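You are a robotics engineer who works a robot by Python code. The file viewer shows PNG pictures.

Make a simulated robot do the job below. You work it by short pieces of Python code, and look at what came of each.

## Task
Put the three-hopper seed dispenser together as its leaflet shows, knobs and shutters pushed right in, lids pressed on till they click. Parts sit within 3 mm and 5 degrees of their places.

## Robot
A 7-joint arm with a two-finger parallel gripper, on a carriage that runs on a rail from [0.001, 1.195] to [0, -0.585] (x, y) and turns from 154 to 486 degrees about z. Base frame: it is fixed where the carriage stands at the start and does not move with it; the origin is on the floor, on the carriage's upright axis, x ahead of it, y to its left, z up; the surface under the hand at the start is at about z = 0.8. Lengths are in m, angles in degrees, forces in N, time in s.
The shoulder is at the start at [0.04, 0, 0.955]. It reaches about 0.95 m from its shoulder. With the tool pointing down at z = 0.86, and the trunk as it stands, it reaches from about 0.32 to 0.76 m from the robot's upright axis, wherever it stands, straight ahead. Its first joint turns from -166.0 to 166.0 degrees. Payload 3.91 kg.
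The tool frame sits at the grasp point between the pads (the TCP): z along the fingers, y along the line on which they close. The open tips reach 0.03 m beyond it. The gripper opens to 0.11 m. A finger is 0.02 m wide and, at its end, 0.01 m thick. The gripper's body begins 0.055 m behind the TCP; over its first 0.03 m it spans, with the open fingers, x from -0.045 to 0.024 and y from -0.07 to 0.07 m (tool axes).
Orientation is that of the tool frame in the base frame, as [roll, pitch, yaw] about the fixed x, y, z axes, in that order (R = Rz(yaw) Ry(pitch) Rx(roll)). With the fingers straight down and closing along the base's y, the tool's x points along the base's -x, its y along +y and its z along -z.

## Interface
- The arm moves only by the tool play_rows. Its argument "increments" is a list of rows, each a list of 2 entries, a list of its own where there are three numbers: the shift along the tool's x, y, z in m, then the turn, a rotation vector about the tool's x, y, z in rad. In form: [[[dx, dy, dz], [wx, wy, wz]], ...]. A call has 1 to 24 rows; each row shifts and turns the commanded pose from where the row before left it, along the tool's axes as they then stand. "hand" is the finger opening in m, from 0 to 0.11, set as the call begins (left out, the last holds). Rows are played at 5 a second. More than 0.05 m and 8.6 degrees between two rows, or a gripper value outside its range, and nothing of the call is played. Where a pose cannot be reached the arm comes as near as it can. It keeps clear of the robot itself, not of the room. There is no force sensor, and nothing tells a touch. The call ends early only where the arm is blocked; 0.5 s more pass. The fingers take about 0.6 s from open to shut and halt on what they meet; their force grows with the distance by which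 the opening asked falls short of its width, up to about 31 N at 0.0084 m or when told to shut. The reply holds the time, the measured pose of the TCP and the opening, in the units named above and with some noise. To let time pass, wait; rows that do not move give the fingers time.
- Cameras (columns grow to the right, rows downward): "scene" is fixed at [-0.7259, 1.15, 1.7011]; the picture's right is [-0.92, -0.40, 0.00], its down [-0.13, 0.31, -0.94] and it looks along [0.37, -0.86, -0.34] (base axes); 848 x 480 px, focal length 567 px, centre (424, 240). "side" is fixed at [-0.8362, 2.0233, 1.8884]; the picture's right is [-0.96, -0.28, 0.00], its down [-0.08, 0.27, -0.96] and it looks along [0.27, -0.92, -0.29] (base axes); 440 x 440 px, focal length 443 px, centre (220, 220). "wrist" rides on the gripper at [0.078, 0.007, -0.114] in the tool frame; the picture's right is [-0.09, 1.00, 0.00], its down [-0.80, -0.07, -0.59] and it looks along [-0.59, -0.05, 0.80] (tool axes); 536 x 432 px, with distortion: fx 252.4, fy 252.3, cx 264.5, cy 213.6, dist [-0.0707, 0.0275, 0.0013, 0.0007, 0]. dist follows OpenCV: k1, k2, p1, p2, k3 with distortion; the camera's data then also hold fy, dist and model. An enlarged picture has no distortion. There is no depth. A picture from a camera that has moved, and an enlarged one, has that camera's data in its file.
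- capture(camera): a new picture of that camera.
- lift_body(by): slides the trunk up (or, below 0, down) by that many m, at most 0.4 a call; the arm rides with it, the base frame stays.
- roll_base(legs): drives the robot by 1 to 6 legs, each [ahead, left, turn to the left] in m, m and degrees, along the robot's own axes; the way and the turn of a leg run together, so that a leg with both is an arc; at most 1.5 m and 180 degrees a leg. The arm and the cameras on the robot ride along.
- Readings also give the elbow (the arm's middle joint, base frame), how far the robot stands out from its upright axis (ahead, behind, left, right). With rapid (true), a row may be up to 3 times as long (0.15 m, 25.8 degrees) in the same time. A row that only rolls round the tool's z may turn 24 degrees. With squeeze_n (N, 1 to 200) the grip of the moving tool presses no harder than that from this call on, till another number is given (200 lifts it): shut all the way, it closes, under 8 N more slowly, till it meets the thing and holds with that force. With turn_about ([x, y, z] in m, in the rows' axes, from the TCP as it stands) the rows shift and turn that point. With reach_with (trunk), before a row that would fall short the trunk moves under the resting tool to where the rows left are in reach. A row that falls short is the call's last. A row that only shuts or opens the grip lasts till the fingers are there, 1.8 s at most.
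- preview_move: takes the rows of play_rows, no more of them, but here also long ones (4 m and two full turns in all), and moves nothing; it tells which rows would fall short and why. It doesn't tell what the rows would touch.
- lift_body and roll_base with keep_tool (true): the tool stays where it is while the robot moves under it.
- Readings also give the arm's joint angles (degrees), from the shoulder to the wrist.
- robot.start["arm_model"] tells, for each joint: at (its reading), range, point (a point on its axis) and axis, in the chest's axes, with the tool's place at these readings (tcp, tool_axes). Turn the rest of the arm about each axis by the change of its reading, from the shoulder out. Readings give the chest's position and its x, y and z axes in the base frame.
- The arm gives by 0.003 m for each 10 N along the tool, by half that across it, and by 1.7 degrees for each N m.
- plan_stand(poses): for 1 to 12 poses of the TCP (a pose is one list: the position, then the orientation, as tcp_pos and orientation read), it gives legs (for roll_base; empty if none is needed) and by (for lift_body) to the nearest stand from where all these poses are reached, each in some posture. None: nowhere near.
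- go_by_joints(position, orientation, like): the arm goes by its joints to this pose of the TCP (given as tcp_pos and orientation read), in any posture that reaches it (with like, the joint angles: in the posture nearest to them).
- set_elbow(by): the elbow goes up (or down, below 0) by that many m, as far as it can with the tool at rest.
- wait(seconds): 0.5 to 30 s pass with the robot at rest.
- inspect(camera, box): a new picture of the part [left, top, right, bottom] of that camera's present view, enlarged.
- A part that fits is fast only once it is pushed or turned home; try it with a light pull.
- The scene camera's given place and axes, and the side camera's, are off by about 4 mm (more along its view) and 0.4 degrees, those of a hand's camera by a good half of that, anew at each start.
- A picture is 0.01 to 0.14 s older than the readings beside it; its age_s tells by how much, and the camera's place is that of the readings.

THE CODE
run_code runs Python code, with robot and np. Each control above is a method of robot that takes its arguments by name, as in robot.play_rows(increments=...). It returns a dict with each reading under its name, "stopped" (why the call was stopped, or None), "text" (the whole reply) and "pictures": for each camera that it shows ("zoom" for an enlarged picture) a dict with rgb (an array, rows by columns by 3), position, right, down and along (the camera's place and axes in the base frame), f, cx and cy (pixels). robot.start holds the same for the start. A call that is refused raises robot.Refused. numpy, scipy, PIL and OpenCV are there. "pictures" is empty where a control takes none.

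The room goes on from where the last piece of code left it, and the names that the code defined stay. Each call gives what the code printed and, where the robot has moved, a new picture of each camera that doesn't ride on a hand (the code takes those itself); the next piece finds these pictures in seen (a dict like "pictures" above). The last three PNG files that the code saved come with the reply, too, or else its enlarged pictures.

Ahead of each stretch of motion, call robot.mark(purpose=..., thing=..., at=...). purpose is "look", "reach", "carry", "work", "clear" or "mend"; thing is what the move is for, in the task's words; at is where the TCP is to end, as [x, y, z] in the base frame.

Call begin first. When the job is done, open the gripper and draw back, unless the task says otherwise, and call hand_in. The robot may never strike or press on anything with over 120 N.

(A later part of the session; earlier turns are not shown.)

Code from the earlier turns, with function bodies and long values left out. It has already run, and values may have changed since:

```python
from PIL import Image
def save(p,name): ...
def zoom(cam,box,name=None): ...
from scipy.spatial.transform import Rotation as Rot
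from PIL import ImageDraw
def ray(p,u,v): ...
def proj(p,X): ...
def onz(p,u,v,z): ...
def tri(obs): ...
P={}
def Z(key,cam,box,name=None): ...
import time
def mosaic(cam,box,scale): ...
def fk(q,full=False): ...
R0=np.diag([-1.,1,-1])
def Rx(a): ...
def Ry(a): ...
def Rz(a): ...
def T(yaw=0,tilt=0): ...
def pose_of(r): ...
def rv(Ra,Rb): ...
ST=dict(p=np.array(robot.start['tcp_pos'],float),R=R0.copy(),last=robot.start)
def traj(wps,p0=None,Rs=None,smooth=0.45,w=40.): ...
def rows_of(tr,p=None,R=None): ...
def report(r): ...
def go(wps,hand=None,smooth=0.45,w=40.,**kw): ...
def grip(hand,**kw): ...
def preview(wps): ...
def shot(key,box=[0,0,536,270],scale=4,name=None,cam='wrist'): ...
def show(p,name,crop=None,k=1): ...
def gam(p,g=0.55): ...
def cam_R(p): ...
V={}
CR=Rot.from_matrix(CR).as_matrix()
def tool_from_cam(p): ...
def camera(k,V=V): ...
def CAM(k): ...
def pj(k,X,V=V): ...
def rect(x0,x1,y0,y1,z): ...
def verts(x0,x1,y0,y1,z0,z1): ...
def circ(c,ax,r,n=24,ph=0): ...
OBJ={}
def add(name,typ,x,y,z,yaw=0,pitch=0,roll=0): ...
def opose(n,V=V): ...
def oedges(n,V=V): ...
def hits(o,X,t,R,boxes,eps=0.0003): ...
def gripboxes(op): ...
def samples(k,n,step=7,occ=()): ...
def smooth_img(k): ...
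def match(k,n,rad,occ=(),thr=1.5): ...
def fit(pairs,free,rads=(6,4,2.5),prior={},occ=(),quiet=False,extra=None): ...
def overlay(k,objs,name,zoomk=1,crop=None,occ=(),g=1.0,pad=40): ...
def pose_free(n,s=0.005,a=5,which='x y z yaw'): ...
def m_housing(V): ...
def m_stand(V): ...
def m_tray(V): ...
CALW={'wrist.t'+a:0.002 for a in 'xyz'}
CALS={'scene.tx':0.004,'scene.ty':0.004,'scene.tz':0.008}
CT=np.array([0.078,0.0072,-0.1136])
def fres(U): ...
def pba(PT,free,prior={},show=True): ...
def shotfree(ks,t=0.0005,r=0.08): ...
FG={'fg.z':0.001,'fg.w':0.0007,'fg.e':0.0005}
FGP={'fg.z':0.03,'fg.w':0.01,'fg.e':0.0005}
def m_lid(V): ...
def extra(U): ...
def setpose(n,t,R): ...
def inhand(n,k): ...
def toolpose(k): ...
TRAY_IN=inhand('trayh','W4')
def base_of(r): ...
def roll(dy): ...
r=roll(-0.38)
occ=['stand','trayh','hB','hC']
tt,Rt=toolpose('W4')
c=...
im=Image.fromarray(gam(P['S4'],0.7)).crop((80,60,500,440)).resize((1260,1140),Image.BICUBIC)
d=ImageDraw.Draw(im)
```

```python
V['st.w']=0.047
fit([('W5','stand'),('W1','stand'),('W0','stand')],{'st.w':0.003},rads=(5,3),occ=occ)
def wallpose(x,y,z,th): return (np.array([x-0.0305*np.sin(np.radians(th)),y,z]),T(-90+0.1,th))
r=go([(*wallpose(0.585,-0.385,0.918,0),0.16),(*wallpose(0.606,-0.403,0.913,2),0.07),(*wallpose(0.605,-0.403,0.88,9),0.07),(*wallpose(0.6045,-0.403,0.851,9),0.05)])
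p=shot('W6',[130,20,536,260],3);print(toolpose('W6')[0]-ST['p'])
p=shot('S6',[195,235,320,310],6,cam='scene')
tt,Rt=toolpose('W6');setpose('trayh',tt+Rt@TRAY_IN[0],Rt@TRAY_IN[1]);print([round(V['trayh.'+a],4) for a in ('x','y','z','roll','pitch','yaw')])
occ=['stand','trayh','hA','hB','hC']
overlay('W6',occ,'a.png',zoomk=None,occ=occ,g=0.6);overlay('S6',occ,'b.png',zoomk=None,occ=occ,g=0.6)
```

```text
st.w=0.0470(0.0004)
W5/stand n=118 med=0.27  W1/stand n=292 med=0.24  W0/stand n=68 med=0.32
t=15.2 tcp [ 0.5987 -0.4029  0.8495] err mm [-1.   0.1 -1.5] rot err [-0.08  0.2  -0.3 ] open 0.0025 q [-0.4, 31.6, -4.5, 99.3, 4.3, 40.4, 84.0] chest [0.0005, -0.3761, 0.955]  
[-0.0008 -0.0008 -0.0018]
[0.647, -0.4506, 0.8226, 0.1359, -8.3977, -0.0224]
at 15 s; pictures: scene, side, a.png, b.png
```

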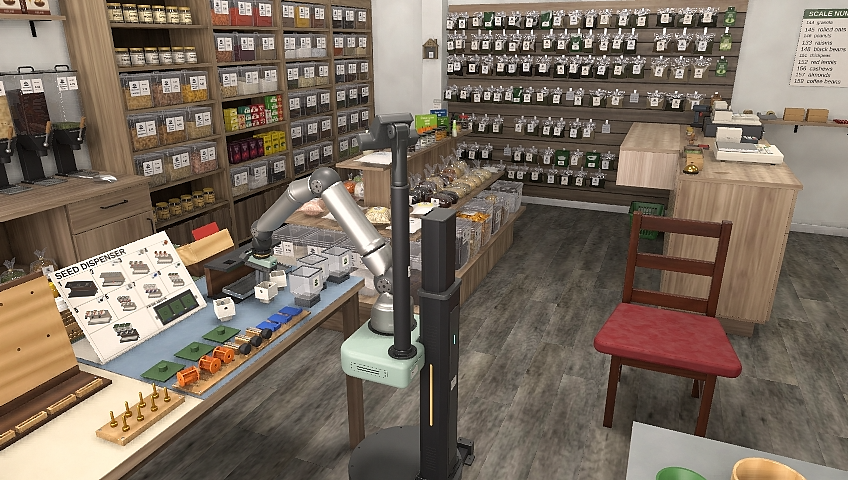

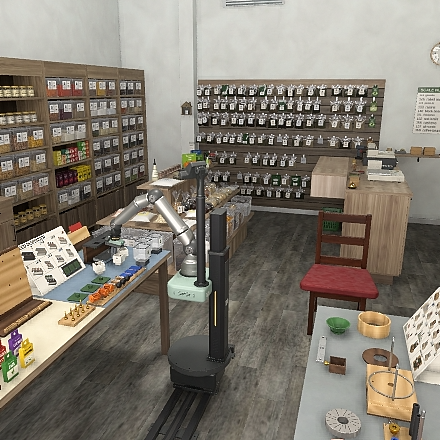

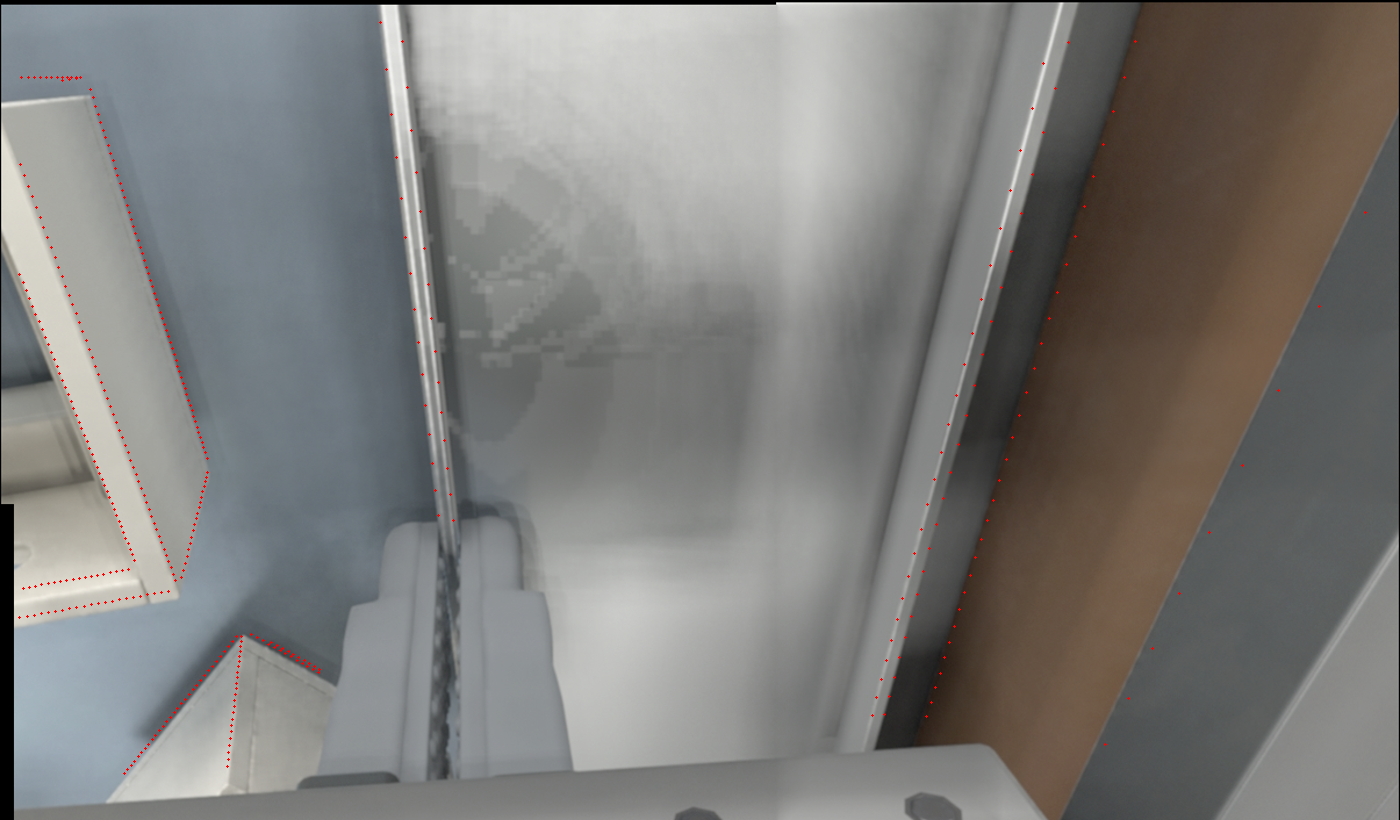

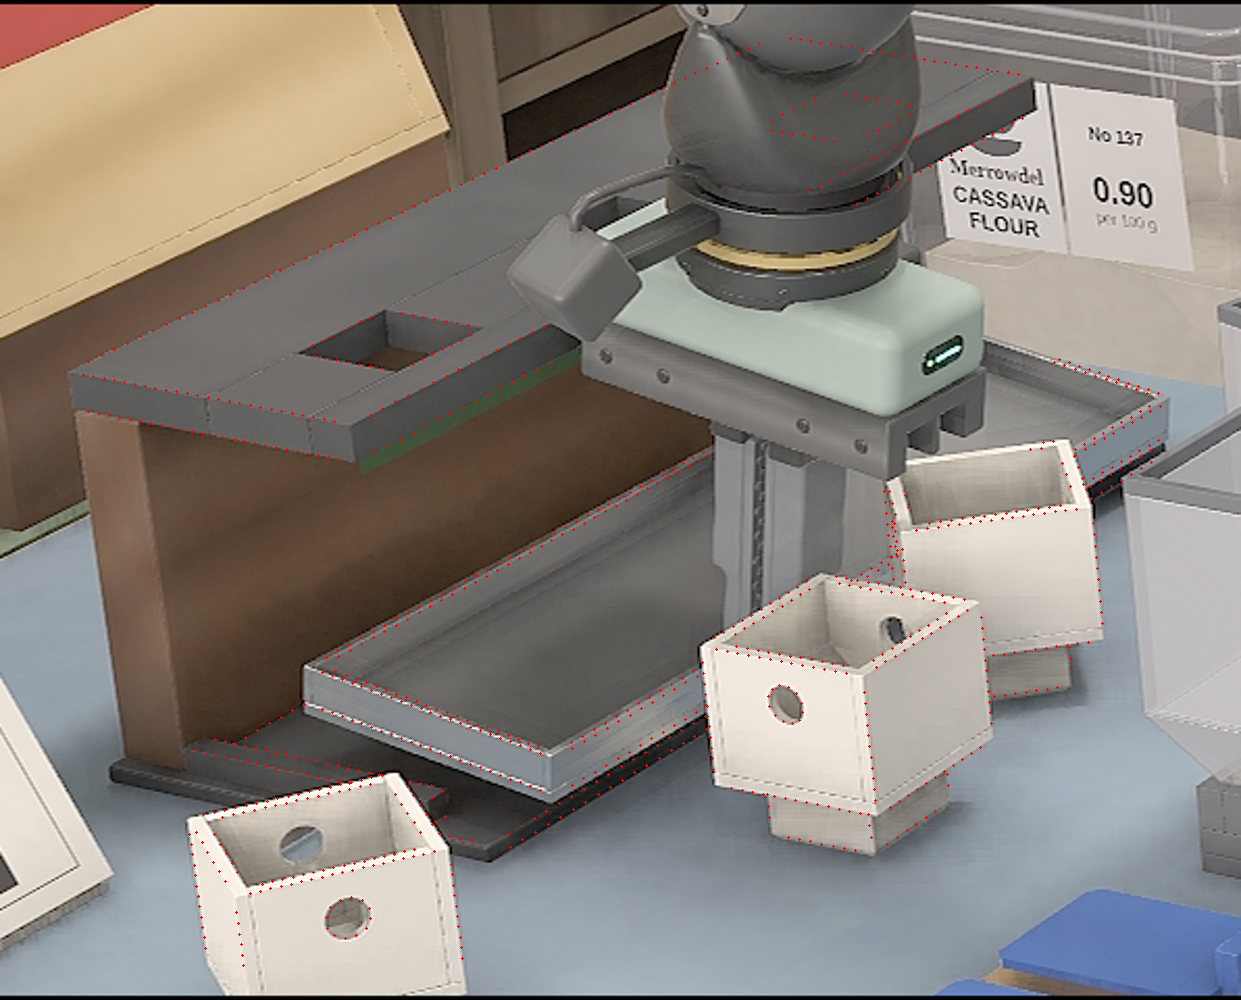

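```python
P['S6']['mask']=[(300,0,610,400)]
fit([('W6',n) for n in('stand','hB','hA')],shotfree(['W6'],0.002,0.1),rads=(12,6,3),occ=occ)
tt,Rt=toolpose('W6');print(tt-ST['p']);setpose('trayh',tt+Rt@TRAY_IN[0],Rt@TRAY_IN[1]);print([round(V['trayh.'+a],4) for a in ('x','y','z','roll','pitch','yaw')])
fit([('W6','trayh'),('S6','trayh')],pose_free('trayh',0.003,3,'x y z yaw pitch roll'),rads=(4,2.5),occ=occ)
```

```text
W6.tx=0.0003(0.0001)  W6.rx=0.01(0.06)  W6.ty=-0.0011(0.0001)  W6.ry=-0.00(0.05)  W6.tz=-0.0014(0.0001)  W6.rz=0.02(0.05)
W6/stand n=27 med=0.68  W6/hB n=203 med=0.47  W6/hA n=56 med=0.31
[-0.0005  0.0008 -0.0013]
[0.6473, -0.4489, 0.823, 0.1498, -8.4074, -0.0375]
trayh.x=0.6470(0.0003)  trayh.y=-0.4493(0.0006)  trayh.z=0.8236(0.0005)  trayh.yaw=-0.14(0.15)  trayh.pitch=-8.29(0.39)  trayh.roll=-0.11(0.26)
W6/trayh n=80 med=0.40  S6/trayh n=87 med=0.48
at 15 s; pictures: none, as the robot has not moved
```

```python
r=go([(*wallpose(0.6045,-0.4033,0.8395,9),0.025)],smooth=0.3)
robot.mark(purpose='clear',thing='tray',at=[0.59,-0.44,0.91])
grip(0.010)
r=go([(*wallpose(0.604,-0.4033,0.895,9),0.10),((0.588,-0.435,0.912),T(-25,8),0.2)])
p=shot('W7',[60,0,536,260],3,'a.png');print(toolpose('W7')[0]-ST['p'])
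p=shot('S7',[195,235,320,310],6,'b.png',cam='scene')
```

```text
t=16.3 tcp [ 0.6002 -0.4018  0.8399] err mm [0.5 1.5 0.4] rot err [-0.18  0.1  -0.3 ] open 0.0025 q [-0.5, 32.6, -4.6, 99.7, 4.3, 39.0, 84.0] chest [0.0004, -0.376, 0.955]  
t=17.0 tcp [ 0.6003 -0.4018  0.8398] err mm [0.6 1.5 0.3] rot err [-0.18  0.1  -0.3 ] open 0.0091 q [-0.5, 32.6, -4.6, 99.7, 4.3, 39.0, 83.9] chest [0.0003, -0.376, 0.955]  
t=20.3 tcp [ 0.5876 -0.4356  0.9103] err mm [-0.4 -0.6 -1.7] rot err [ 0.11  0.22 -0.08] open 0.0093 q [13.2, 26.4, 8.6, 97.3, -3.9, 49.0, 21.7] chest [0.0005, -0.376, 0.955]  
[-0.0007  0.     -0.0017]
at 20 s; pictures: scene, side, a.png, b.png
```

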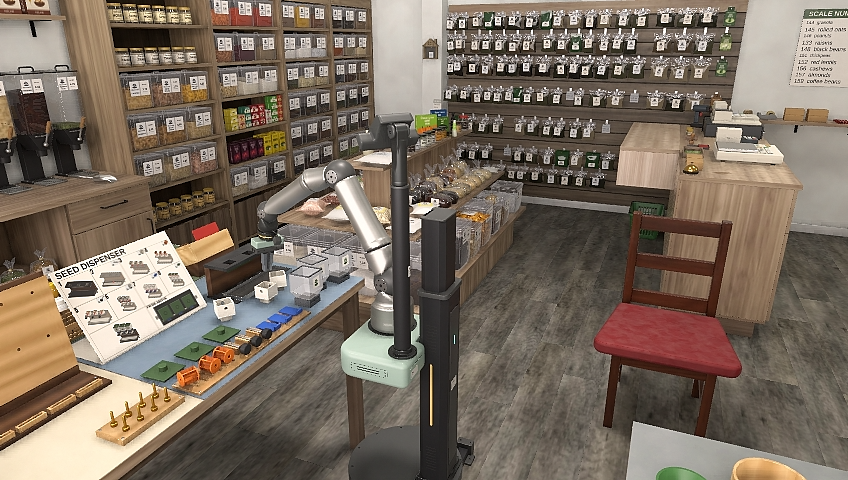

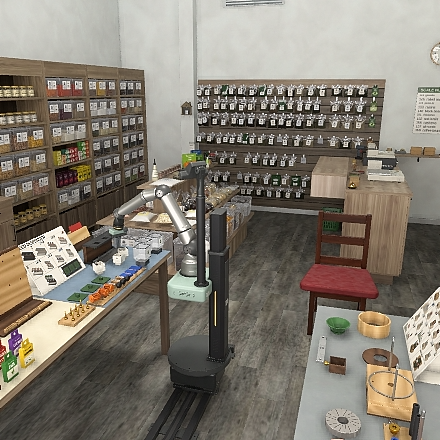

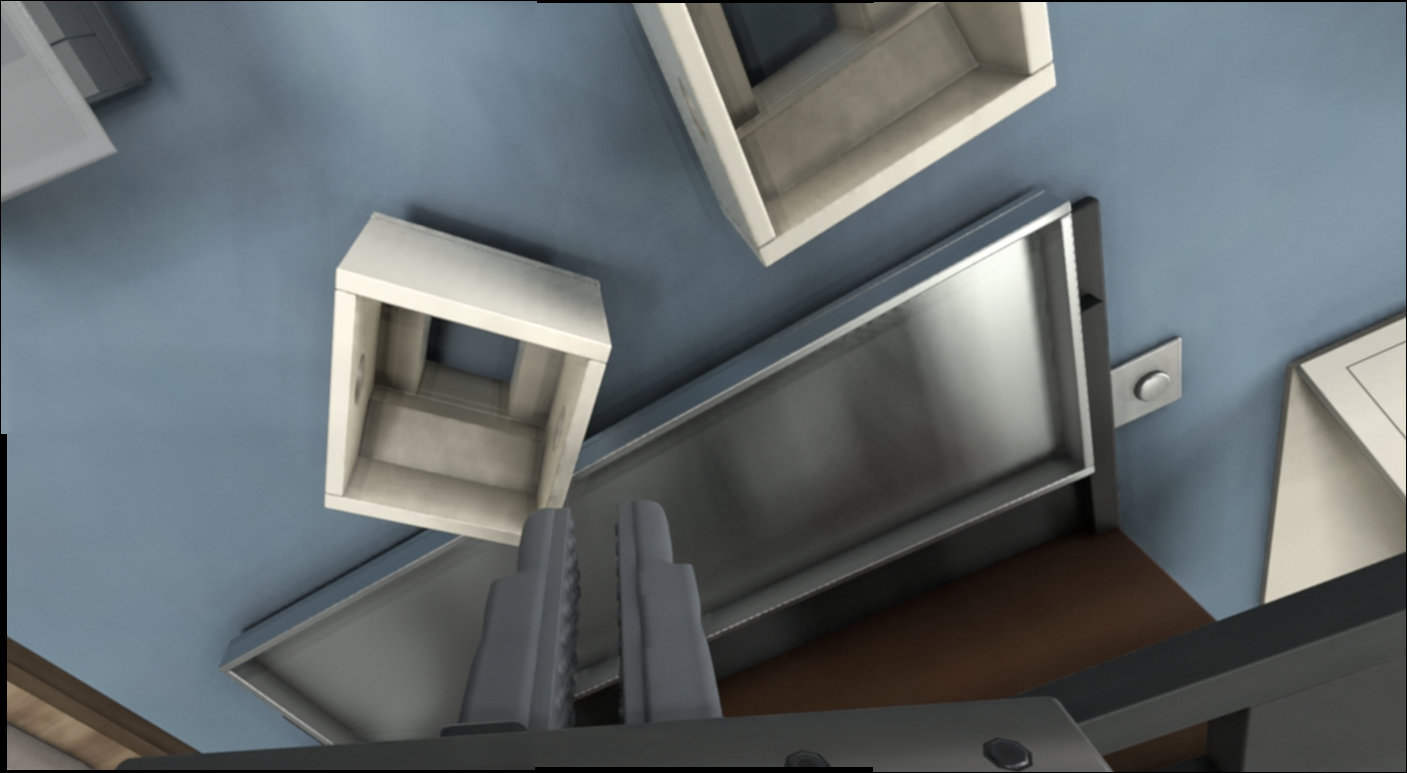

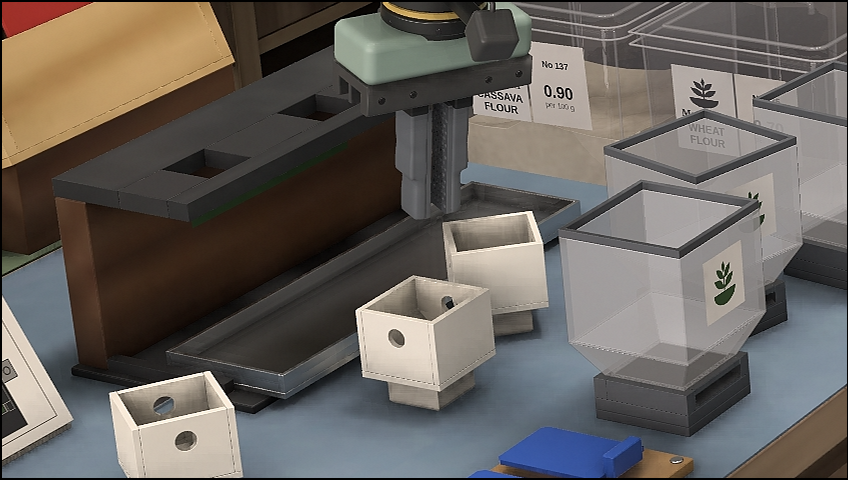

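```python
add('tray','tray',0.648,-0.4496,0.8067,0);occ=['stand','tray','hA','hB','hC']
P['S7']['mask']=[(330,0,540,225),(555,100,848,440)]
fit([('W7',n) for n in('stand','hB','hA')],shotfree(['W7'],0.001,0.1),rads=(8,4,3),occ=occ);print(toolpose('W7')[0]-ST['p'])
fit([('W7','tray'),('S7','tray')],pose_free('tray',0.003,3,'x y z yaw pitch roll'),rads=(8,4,2.5),occ=occ)
overlay('W7',occ,'a.png',zoomk=None,occ=occ,g=0.6)
```

```text
W7.tx=0.0009(0.0001)  W7.rx=0.11(0.05)  W7.ty=-0.0002(0.0001)  W7.ry=-0.00(0.03)  W7.tz=-0.0001(0.0001)  W7.rz=0.02(0.03)
W7/stand n=100 med=0.52  W7/hB n=238 med=0.49  W7/hA n=260 med=0.25
[-0.0006  0.001  -0.0019]
tray.x=0.6484(0.0001)  tray.y=-0.4497(0.0001)  tray.z=0.8075(0.0001)  tray.yaw=-0.00(0.04)  tray.pitch=0.43(0.10)  tray.roll=0.07(0.06)
W7/tray n=304 med=0.40  S7/tray n=148 med=0.46
at 20 s; pictures: a.png
```

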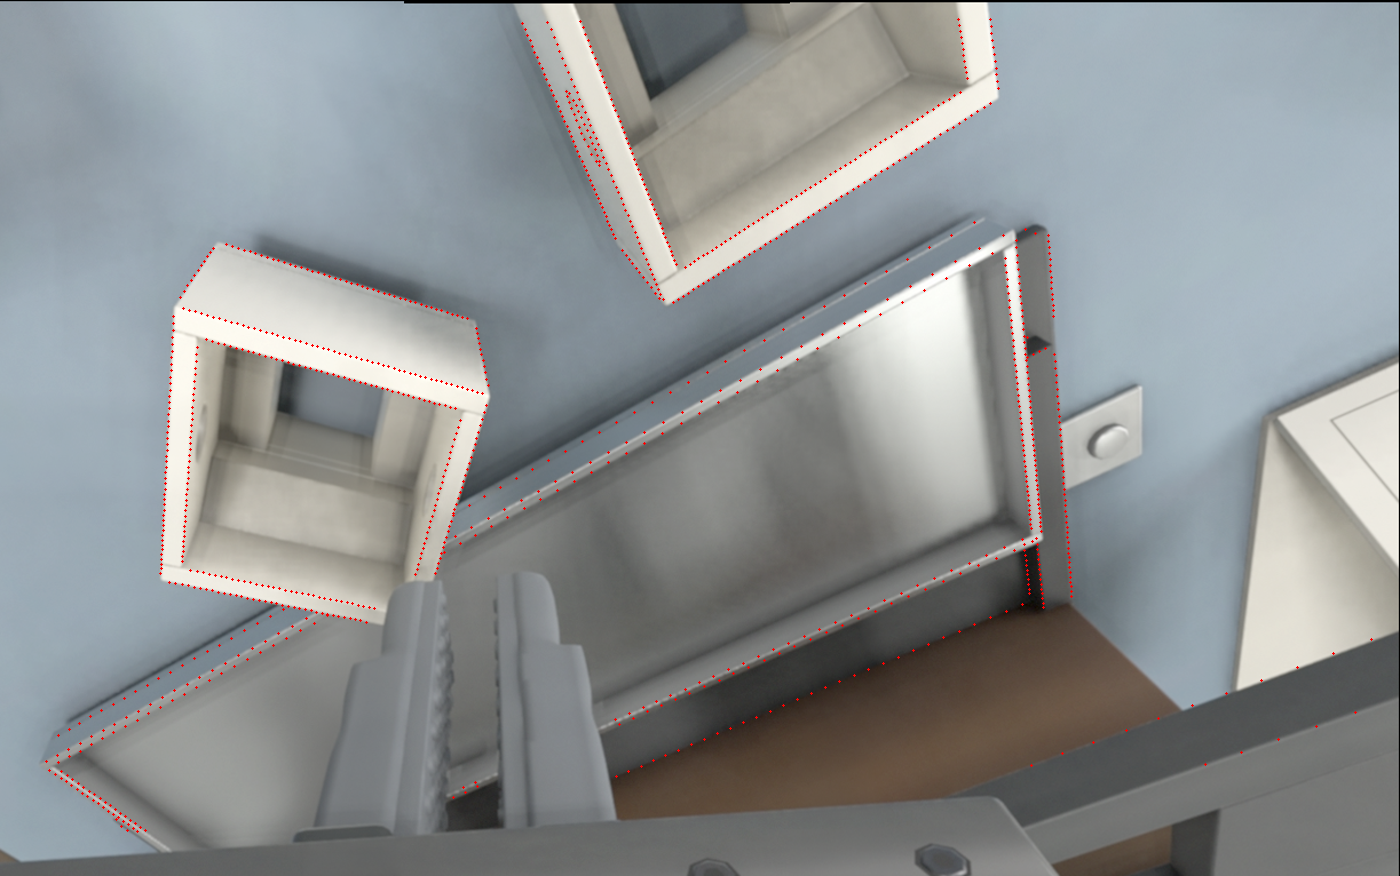

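```python
def tip(x,y,z,th,yaw=0):
    R=T(yaw,th);return (np.array([x,y,z])-0.0305*R[:,2],R)
robot.mark(purpose='work',thing='tray',at=tip(0.6348,-0.451,0.813,19)[0].tolist())
r=go([(*tip(0.589,-0.451,0.878,8),0.2),(*tip(0.588,-0.451,0.8125,8),0.09),(*tip(0.592,-0.451,0.8118,9),0.02),(*tip(0.6348,-0.451,0.813,19),0.035)],hand=0.066)
p=shot('W8',[0,0,536,260],3);print(toolpose('W8')[0]-ST['p'])
p=shot('S8',[195,235,320,310],6,cam='scene');P['S8']['mask']=[(330,0,848,300),(555,100,848,440)]
V['tray.x']=0.6873
fit([('W8','tray'),('S8','tray')],pose_free('tray',0.003,3,'x y z yaw pitch roll'),rads=(8,4,2.5),occ=occ)
overlay('W8',occ,'a.png',zoomk=None,occ=occ,g=0.6);overlay('S8',occ,'b.png',zoomk=None,occ=occ,g=0.6)
```

```text
t=23.9 tcp [ 0.6214 -0.4513  0.8405] err mm [-3.5 -0.3 -1.3] rot err [ 0.   0.3 -0. ] open 0.0658 q [18.9, 33.2, 13.8, 101.3, -10.2, 28.1, -0.2] chest [-0.0, -0.3761, 0.9546]  
[-0.0036 -0.0015 -0.0018]
tray.x=0.6871(0.0001)  tray.y=-0.4499(0.0002)  tray.z=0.8077(0.0001)  tray.yaw=0.06(0.08)  tray.pitch=-0.13(0.14)  tray.roll=-0.14(0.06)
W8/tray n=164 med=0.19  S8/tray n=140 med=0.49
at 24 s; pictures: scene, side, a.png, b.png
```

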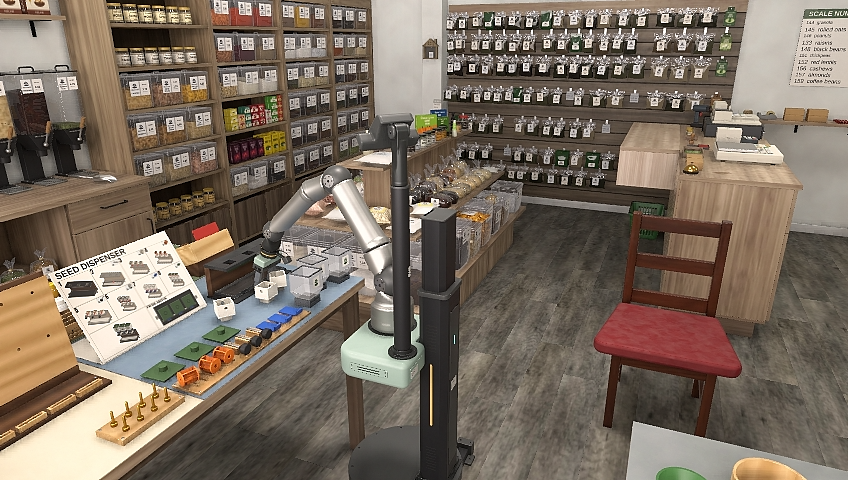

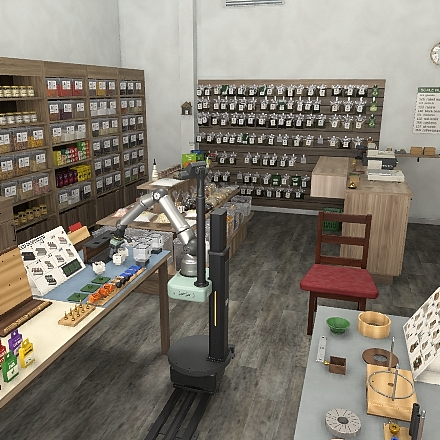

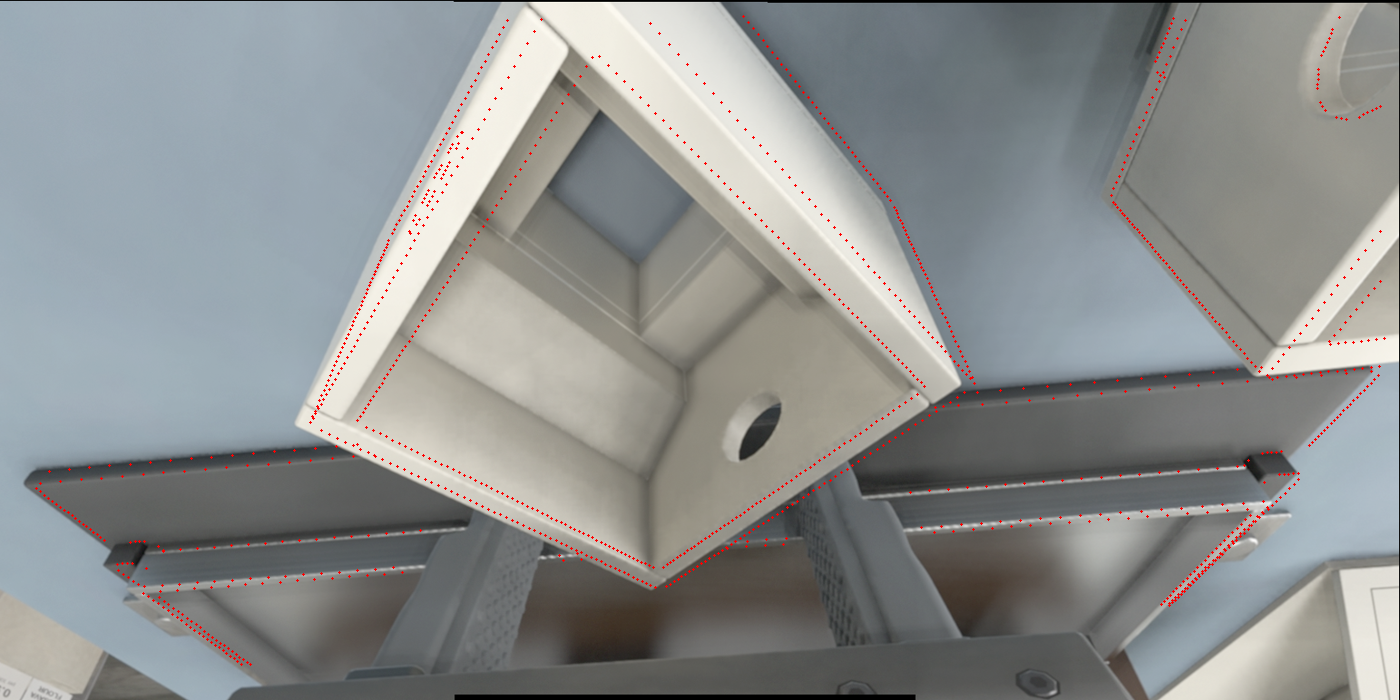

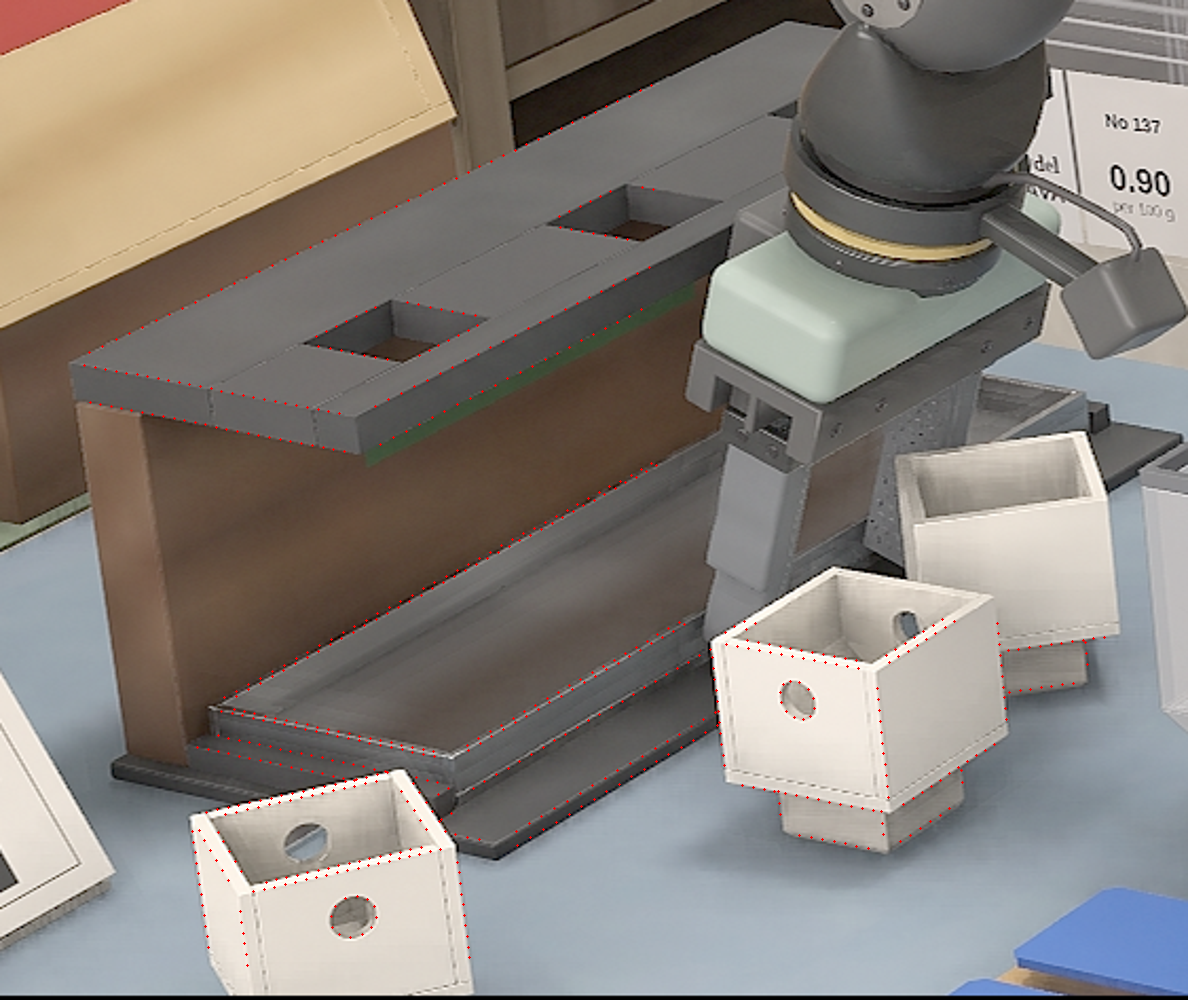

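```python
add('tray0','tray',0.6285,0.0464,0.8013,-4.94)
WK=['W0','W1','W2','W5','W6','W7','W8']
for k in ('W8',):
    for a in shotfree([k]):V[a]=0.
fit([('W8',n) for n in('stand','hB','hA')],shotfree(['W8'],0.001,0.1),rads=(20,10,4),occ=occ)
ALL=['hA','hB','hC','stand','tray0','l1','l2','l3']
free={**CALW,**CALS,**FG,**shotfree(WK,0.0007,0.08),'table':0.01}
prior={a:0. for a in free};prior.update(FGP);prior['table']=0.8
for n in ALL: free.update(pose_free(n))
free.update({a:0.001 for a in V if a[:3] in('hs.','st.')})
def extra(U): return np.r_[fres(U)/1.5,[(U[n+'.z']-U['table'])/0.0002 for n in ALL if n!='tray0']]
pairs=[(k,n) for k in('W0','W1','S0') for n in ALL]+[('W2',n) for n in('tray0','l2','l3')]+[(k,n) for k in('W7','W8','W6') for n in('hA','hB')]+[('W5','hC'),('W5','hB')]
P['W5']['mask']=[(700,0,1200,800)];P['W7']['mask']=[(200,560,1100,800)];P['W8']['mask']=[(100,600,1500,800)]
pairs+=[('W5','stand')]
t=time.time();fit(pairs,free,rads=(3,2.5),prior=prior,occ=ALL,extra=extra);print(time.time()-t)
for k in WK[3:]: print(k,toolpose(k)[0]-P[k]['tcp'])
```

```text
W8.tx=0.0016(0.0000)  W8.rx=0.05(0.02)  W8.ty=0.0001(0.0000)  W8.ry=0.01(0.02)  W8.tz=0.0003(0.0000)  W8.rz=0.13(0.01)
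W8/stand n=128 med=1.17  W8/hB n=147 med=0.90  W8/hA n=581 med=0.50
wrist.tx=0.0014(0.0002)  wrist.ty=-0.0013(0.0005)  wrist.tz=-0.0031(0.0007)  wrist.rx=0.12(0.04)  wrist.ry=0.23(0.05)  wrist.rz=0.10(0.05)  scene.tx=0.0020(0.0023)  scene.ty=0.0008(0.0016)  scene.tz=0.0068(0.0013)  scene.rx=0.33(0.03)  scene.ry=0.13(0.06)  scene.rz=0.13(0.05)  fg.z=0.0305(0.0008)  fg.w=0.0098(0.0001)  fg.e=0.0008(0.0001)  W0.tx=-0.0001(0.0004)  W0.rx=-0.05(0.05)  W0.ty=-0.0003(0.0004)  W0.ry=0.01(0.05)  W0.tz=-0.0001(0.0004)  W0.rz=0.02(0.04)  W1.tx=-0.0004(0.0004)  W1.rx=0.09(0.05)  W1.ty=-0.0002(0.0004)  W1.ry=-0.05(0.04)  W1.tz=-0.0002(0.0003)  W1.rz=-0.01(0.04)  W2.tx=0.0008(0.0005)  W2.rx=-0.05(0.06)  W2.ty=0.0003(0.0004)  W2.ry=0.07(0.06)  W2.tz=0.0007(0.0003)  W2.rz=-0.10(0.05)  W5.tx=-0.0000(0.0004)  W5.rx=-0.00(0.06)  W5.ty=0.0001(0.0004)  W5.ry=-0.04(0.06)  W5.tz=-0.0006(0.0003)  W5.rz=0.02(0.05)  W6.tx=0.0003(0.0004)  W6.rx=-0.01(0.06)  W6.ty=-0.0003(0.0003)  W6.ry=-0.06(0.05)  W6.tz=-0.0009(0.0003)  W6.rz=-0.01(0.06)  W7.tx=-0.0005(0.0003)  W7.rx=0.06(0.06)  W7.ty=-0.0003(0.0003)  W7.ry=0.10(0.06)  W7.tz=0.0002(0.0003)  W7.rz=0.06(0.05)  W8.tx=0.0007(0.0003)  W8.rx=0.01(0.05)  W8.ty=-0.0002(0.0004)  W8.ry=0.02(0.05)  W8.tz=0.0003(0.0003)  W8.rz=0.06(0.04)  table=0.8008(0.0008)  hA.x=0.5582(0.0004)  hA.y=-0.4511(0.0003)  hA.z=0.8009(0.0008)  hA.yaw=43.10(0.08)  hB.x=0.5333(0.0003)  hB.y=-0.3500(0.0003)  hB.z=0.8008(0.0008)  hB.yaw=91.35(0.09)  hC.x=0.5764(0.0003)  hC.y=-0.1819(0.0003)  hC.z=0.8008(0.0008)  hC.yaw=-35.44(0.14)  stand.x=0.6850(0.0004)  stand.y=-0.4506(0.0004)  stand.z=0.8006(0.0008)  stand.yaw=0.06(0.07)  tray0.x=0.6288(0.0005)  tray0.y=0.0456(0.0004)  tray0.z=0.8016(0.0008)  tray0.yaw=-5.04(0.07)  l1.x=0.5051(0.0004)  l1.y=-0.0813(0.0003)  l1.z=0.8008(0.0008)  l1.yaw=-0.68(0.14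)  l2.x=0.5033(0.0005)  l2.y=0.0337(0.0004)  l2.z=0.8009(0.0008)  l2.yaw=1.34(0.15)  l3.x=0.5067(0.0006)  l3.y=0.1516(0.0004)  l3.z=0.8011(0.0008)  l3.yaw=3.83(0.11)  hs.a=0.0280(0.0000)  hs.b=0.0280(0.0000)  hs.h=0.0620(0.0002)  hs.h1=0.0180(0.0002)  hs.ai=0.0240(0.0000)  hs.bi=0.0240(0.0000)  hs.sa=0.0189(0.0002)  hs.sb=0.0176(0.0002)  hs.hz=0.0483(0.0002)  hs.hr=0.0061(0.0001)  st.L=0.1643(0.0003)  st.f=0.0698(0.0002)  st.zb=0.0044(0.0002)  st.ri=0.1516(0.0002)  st.ro=0.1600(0.0002)  st.rf=0.0447(0.0003)  st.zr=0.0122(0.0003)  st.sL=0.1599(0.0002)  st.sf=0.0338(0.0002)  st.sb=0.0701(0.0004)  st.zs=0.1281(0.0002)  st.zu=0.1166(0.0002)  st.ha=0.0187(0.0001)  st.hb=0.0186(0.0001)  st.p=0.1041(0.0002)  st.w=0.0470(0.0004)
W0/hA n=125 med=0.20  W0/hB n=129 med=0.26  W0/hC n=73 med=0.22  W0/stand n=167 med=0.20  W0/tray0 n=263 med=0.44  W0/l1 n=69 med=0.59  W0/l2 n=83 med=0.58  W0/l3 n=87 med=0.29  W1/hA n=185 med=0.22  W1/hB n=205 med=0.20  W1/hC n=209 med=0.11  W1/stand n=418 med=0.25  W1/tray0 n=205 med=0.46  W1/l1 n=118 med=0.11  W1/l2 n=37 med=0.17  S0/hA n=91 med=0.23  S0/hB n=122 med=0.14  S0/hC n=124 med=0.23  S0/stand n=399 med=0.16  S0/tray0 n=376 med=0.30  S0/l1 n=64 med=0.39  S0/l2 n=70 med=0.69  S0/l3 n=78 med=0.51  W2/tray0 n=323 med=0.26  W2/l2 n=96 med=0.22  W2/l3 n=155 med=0.22  W7/hA n=263 med=0.23  W7/hB n=236 med=0.18  W8/hA n=525 med=0.26  W8/hB n=146 med=0.44  W6/hA n=49 med=0.26  W6/hB n=202 med=0.13  W5/hC n=31 med=0.15  W5/hB n=31 med=0.25  W5/stand n=116 med=0.22
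39.46741056442261
W5 [ 0.0009 -0.0002 -0.0003]
W6 [ 0.0003 -0.0002  0.0003]
W7 [-0.0006  0.0005 -0.0004]
W8 [ 0.     -0.0005 -0.0008]
at 24 s; pictures: none, as the robot has not moved
```

```python
V['hs.sa']=V['hs.sb']=0.018
ST['p']=ST['p']+[-0.0006,0,-0.0017]
def hgrasp(n,dyaw=0): return np.array([V[n+'.x'],V[n+'.y'],0.8575]),T(V[n+'.yaw']+dyaw)
g,Rg=hgrasp('hA')
robot.mark(purpose='reach',thing='housing',at=g.tolist())
r=go([(*tip(0.622,-0.451,0.818,17),0.06),(*tip(0.603,-0.451,0.880,9),0.12),(g+[0,0,0.052],Rg,0.15)],hand=0.072)
p=shot('W9',[60,0,480,260],3);print(toolpose('W9')[0]-ST['p'])
fit([('W9',n) for n in('stand','hB','hA')],shotfree(['W9'],0.001,0.1),rads=(10,4,3),occ=occ);print(toolpose('W9')[0]-ST['p'])
overlay('W9',occ,'a.png',zoomk=None,occ=occ,g=0.6)
```

```text
t=26.7 tcp [ 0.557  -0.4487  0.9091] err mm [-1.2  2.4 -0.4] rot err [-0.2   0.22 -0.  ] open 0.0719 q [26.3, 27.8, 24.0, 97.1, -13.2, 58.1, -40.8] chest [0.0003, -0.3759, 0.9546]  
[-0.0011  0.0007  0.0009]
W9.tx=-0.0003(0.0002)  W9.rx=-0.04(0.05)  W9.ty=-0.0002(0.0002)  W9.ry=0.03(0.05)  W9.tz=0.0002(0.0001)  W9.rz=-0.04(0.02)
W9/stand n=84 med=0.64  W9/hB n=128 med=0.11  W9/hA n=257 med=0.17
[-0.0009  0.0005  0.0007]
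at 27 s; pictures: scene, side, a.png
```

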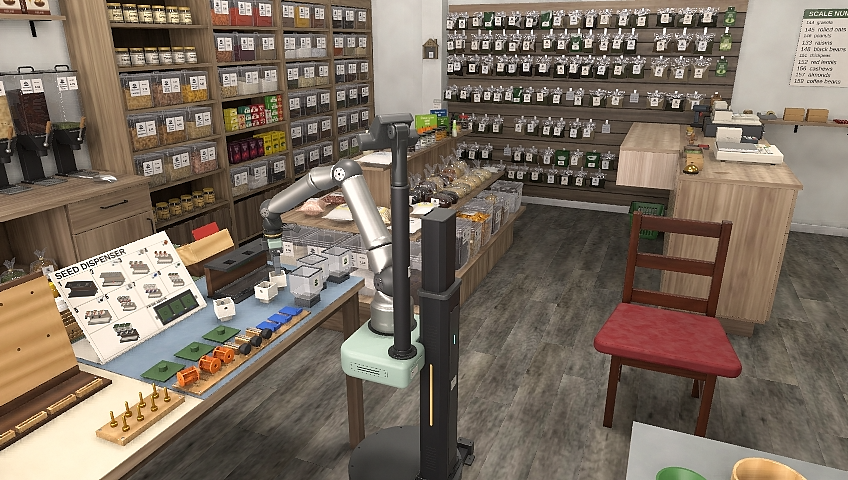

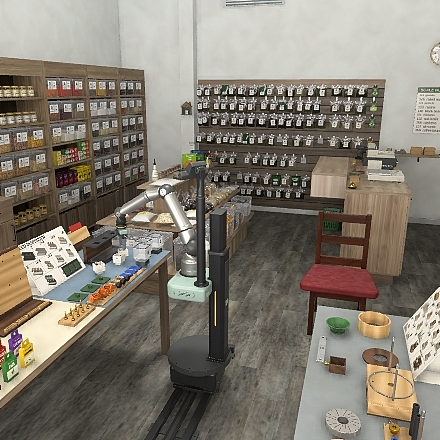

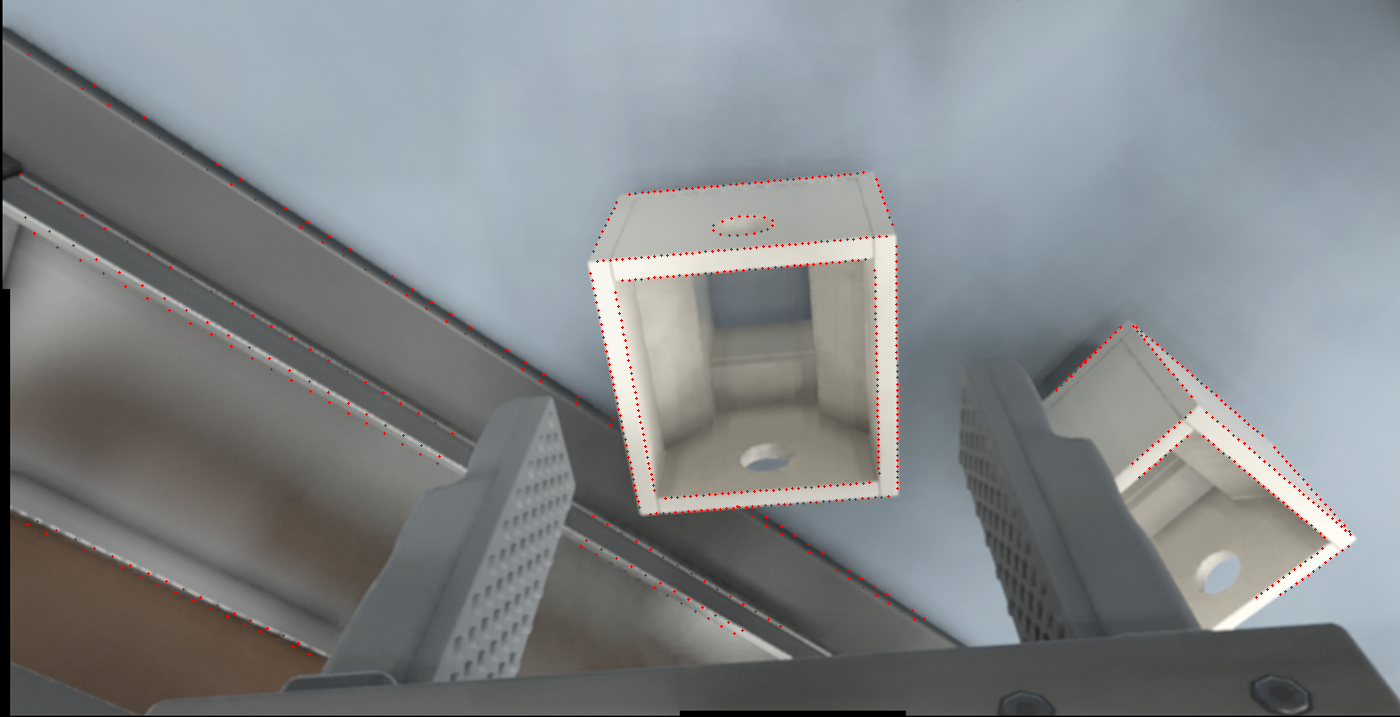

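```python
def lift(by):
    z0=ST['last']['chest position'][2];r=robot.lift_body(by=by);ST['p']=ST['p']+[0,0,r['chest position'][2]-z0];report(r);return r
r=go([(g+[0.0008,-0.0005,-0.0005],Rg,0.09)])
grip(0.0)
def station(i): 
    t,R=opose('stand');return t+R@np.array([0,(1-i)*V['st.p'],V['st.zs']])
tgt=station(2)+[0,0,-0.018+0.0567]
robot.mark(purpose='carry',thing='housing',at=tgt.tolist())
lift(0.17)
r=go([(tgt+[0,0,0.045],T(0),0.16),(tgt+[0,0,0.028],T(0),0.06)])
p=shot('W10',[30,20,536,260],3,'a.png');print(toolpose('W10')[0]-ST['p'])
p=shot('S10',[215,205,320,285],6,'b.png',cam='scene')
```

```text
t=28.3 tcp [ 0.5578 -0.4506  0.8555] err mm [-1.2  1.  -1.5] rot err [-0.28  0.15 -0.1 ] open 0.0719 q [25.1, 31.9, 22.3, 99.8, -15.2, 51.4, -39.2] chest [0.0003, -0.3761, 0.9546]  
t=29.2 tcp [ 0.5579 -0.4507  0.8555] err mm [-1.1  0.9 -1.5] rot err [-0.28  0.15 -0.1 ] open 0.0556 q [25.1, 31.9, 22.3, 99.8, -15.2, 51.4, -39.2] chest [0.0004, -0.376, 0.9546]  
t=31.9 tcp [ 0.5583 -0.4508  1.0269] err mm [-0.7  0.8 -0.2] rot err [-0.28  0.15 -0.1 ] open 0.0556 q [26.4, 32.3, 24.0, 99.8, -16.5, 51.5, -38.2] chest [-0.0007, -0.3759, 1.1247]  
t=34.3 tcp [ 0.6838 -0.5561  0.9938] err mm [-1.3 -1.4 -1.6] rot err [ 0.   0.2 -0. ] open 0.0556 q [21.5, 54.0, 11.6, 62.0, -10.3, 65.1, -10.1] chest [-0.0007, -0.376, 1.1248]  
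[-0.0004 -0.001   0.0002]
at 34 s; pictures: scene, side, a.png, b.png
```

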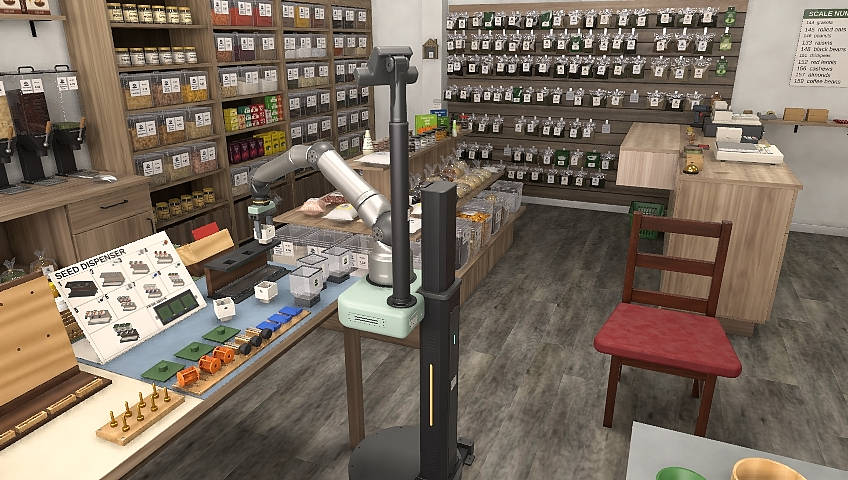

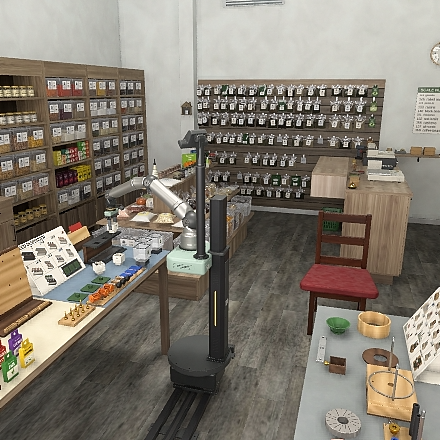

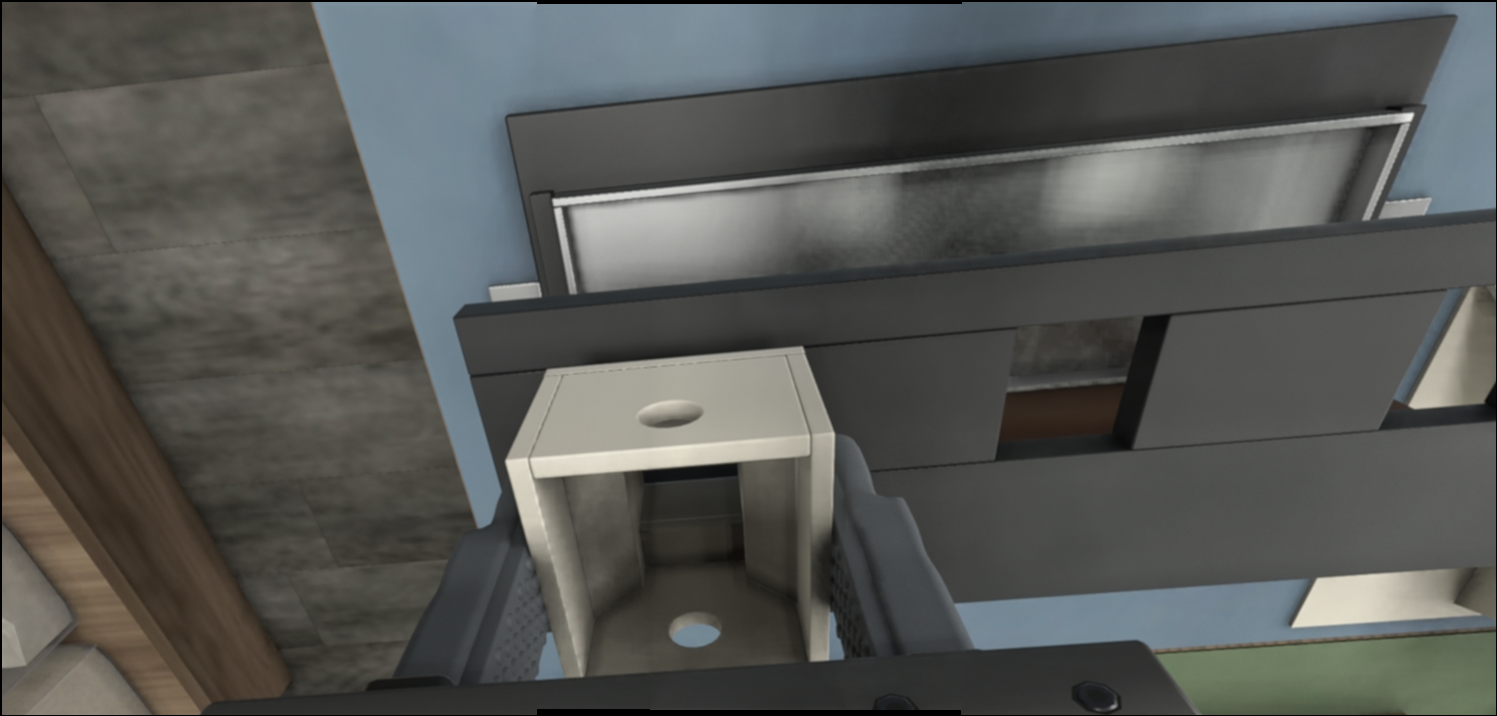

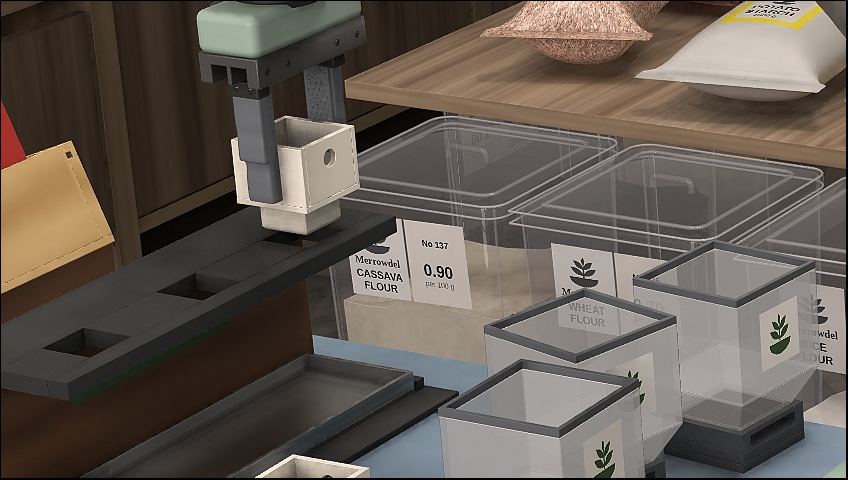

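```python
def ostr(n): return '%s: %.4f %.4f %.4f  r%.2f p%.2f y%.2f'%(n,*[V[n+'.'+a] for a in('x','y','z','roll','pitch','yaw')])
tt,Rt=toolpose('W10');setpose('hA',tt+Rt@np.array([0,0,0.0555]),Rt@R0.T)
occ=['stand','tray','hA']
fit([('W10','stand')],shotfree(['W10'],0.001,0.1),rads=(8,4,2.5),occ=occ);print('tool',toolpose('W10')[0]-ST['p'],np.degrees(Rot.from_matrix(toolpose('W10')[1]@ST['R'].T).as_rotvec()))
fit([('W10','hA')],pose_free('hA',0.003,1,'x y z yaw pitch roll'),rads=(12,5,2.5),occ=occ);print(ostr('hA'))
P['S10']['mask']=[(225,0,290,205),(300,0,350,125)]
overlay('W10',['stand','hA','tray'],'a.png',zoomk=None,occ=occ,g=0.6);overlay('S10',['stand','hA'],'b.png',zoomk=None,occ=occ,g=0.6)
print(station(2),inhand('hA','W10'))
```

```text
W10.tx=0.0003(0.0002)  W10.rx=-0.08(0.03)  W10.ty=-0.0010(0.0001)  W10.ry=0.04(0.03)  W10.tz=0.0002(0.0002)  W10.rz=0.01(0.02)
W10/stand n=460 med=0.43
tool [-0.0009 -0.0005 -0.0005] [0.0815 0.0896 0.0189]
hA.x=0.6845(0.0001)  hA.y=-0.5551(0.0002)  hA.z=0.9389(0.0002)  hA.yaw=0.13(0.12)  hA.pitch=-0.26(0.09)  hA.roll=0.04(0.22)
W10/hA n=226 med=0.19
hA: 0.6845 -0.5551 0.9389  r0.04 p-0.26 y0.13
[ 0.6851 -0.5547  0.9287] (array([-0.0004,  0.    ,  0.056 ]), array([[-1.    ,  0.0019,  0.0061],
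       [ 0.0019,  1.    ,  0.0007],
       [-0.0061,  0.0007, -1.    ]]))
at 34 s; pictures: a.png, b.png
```

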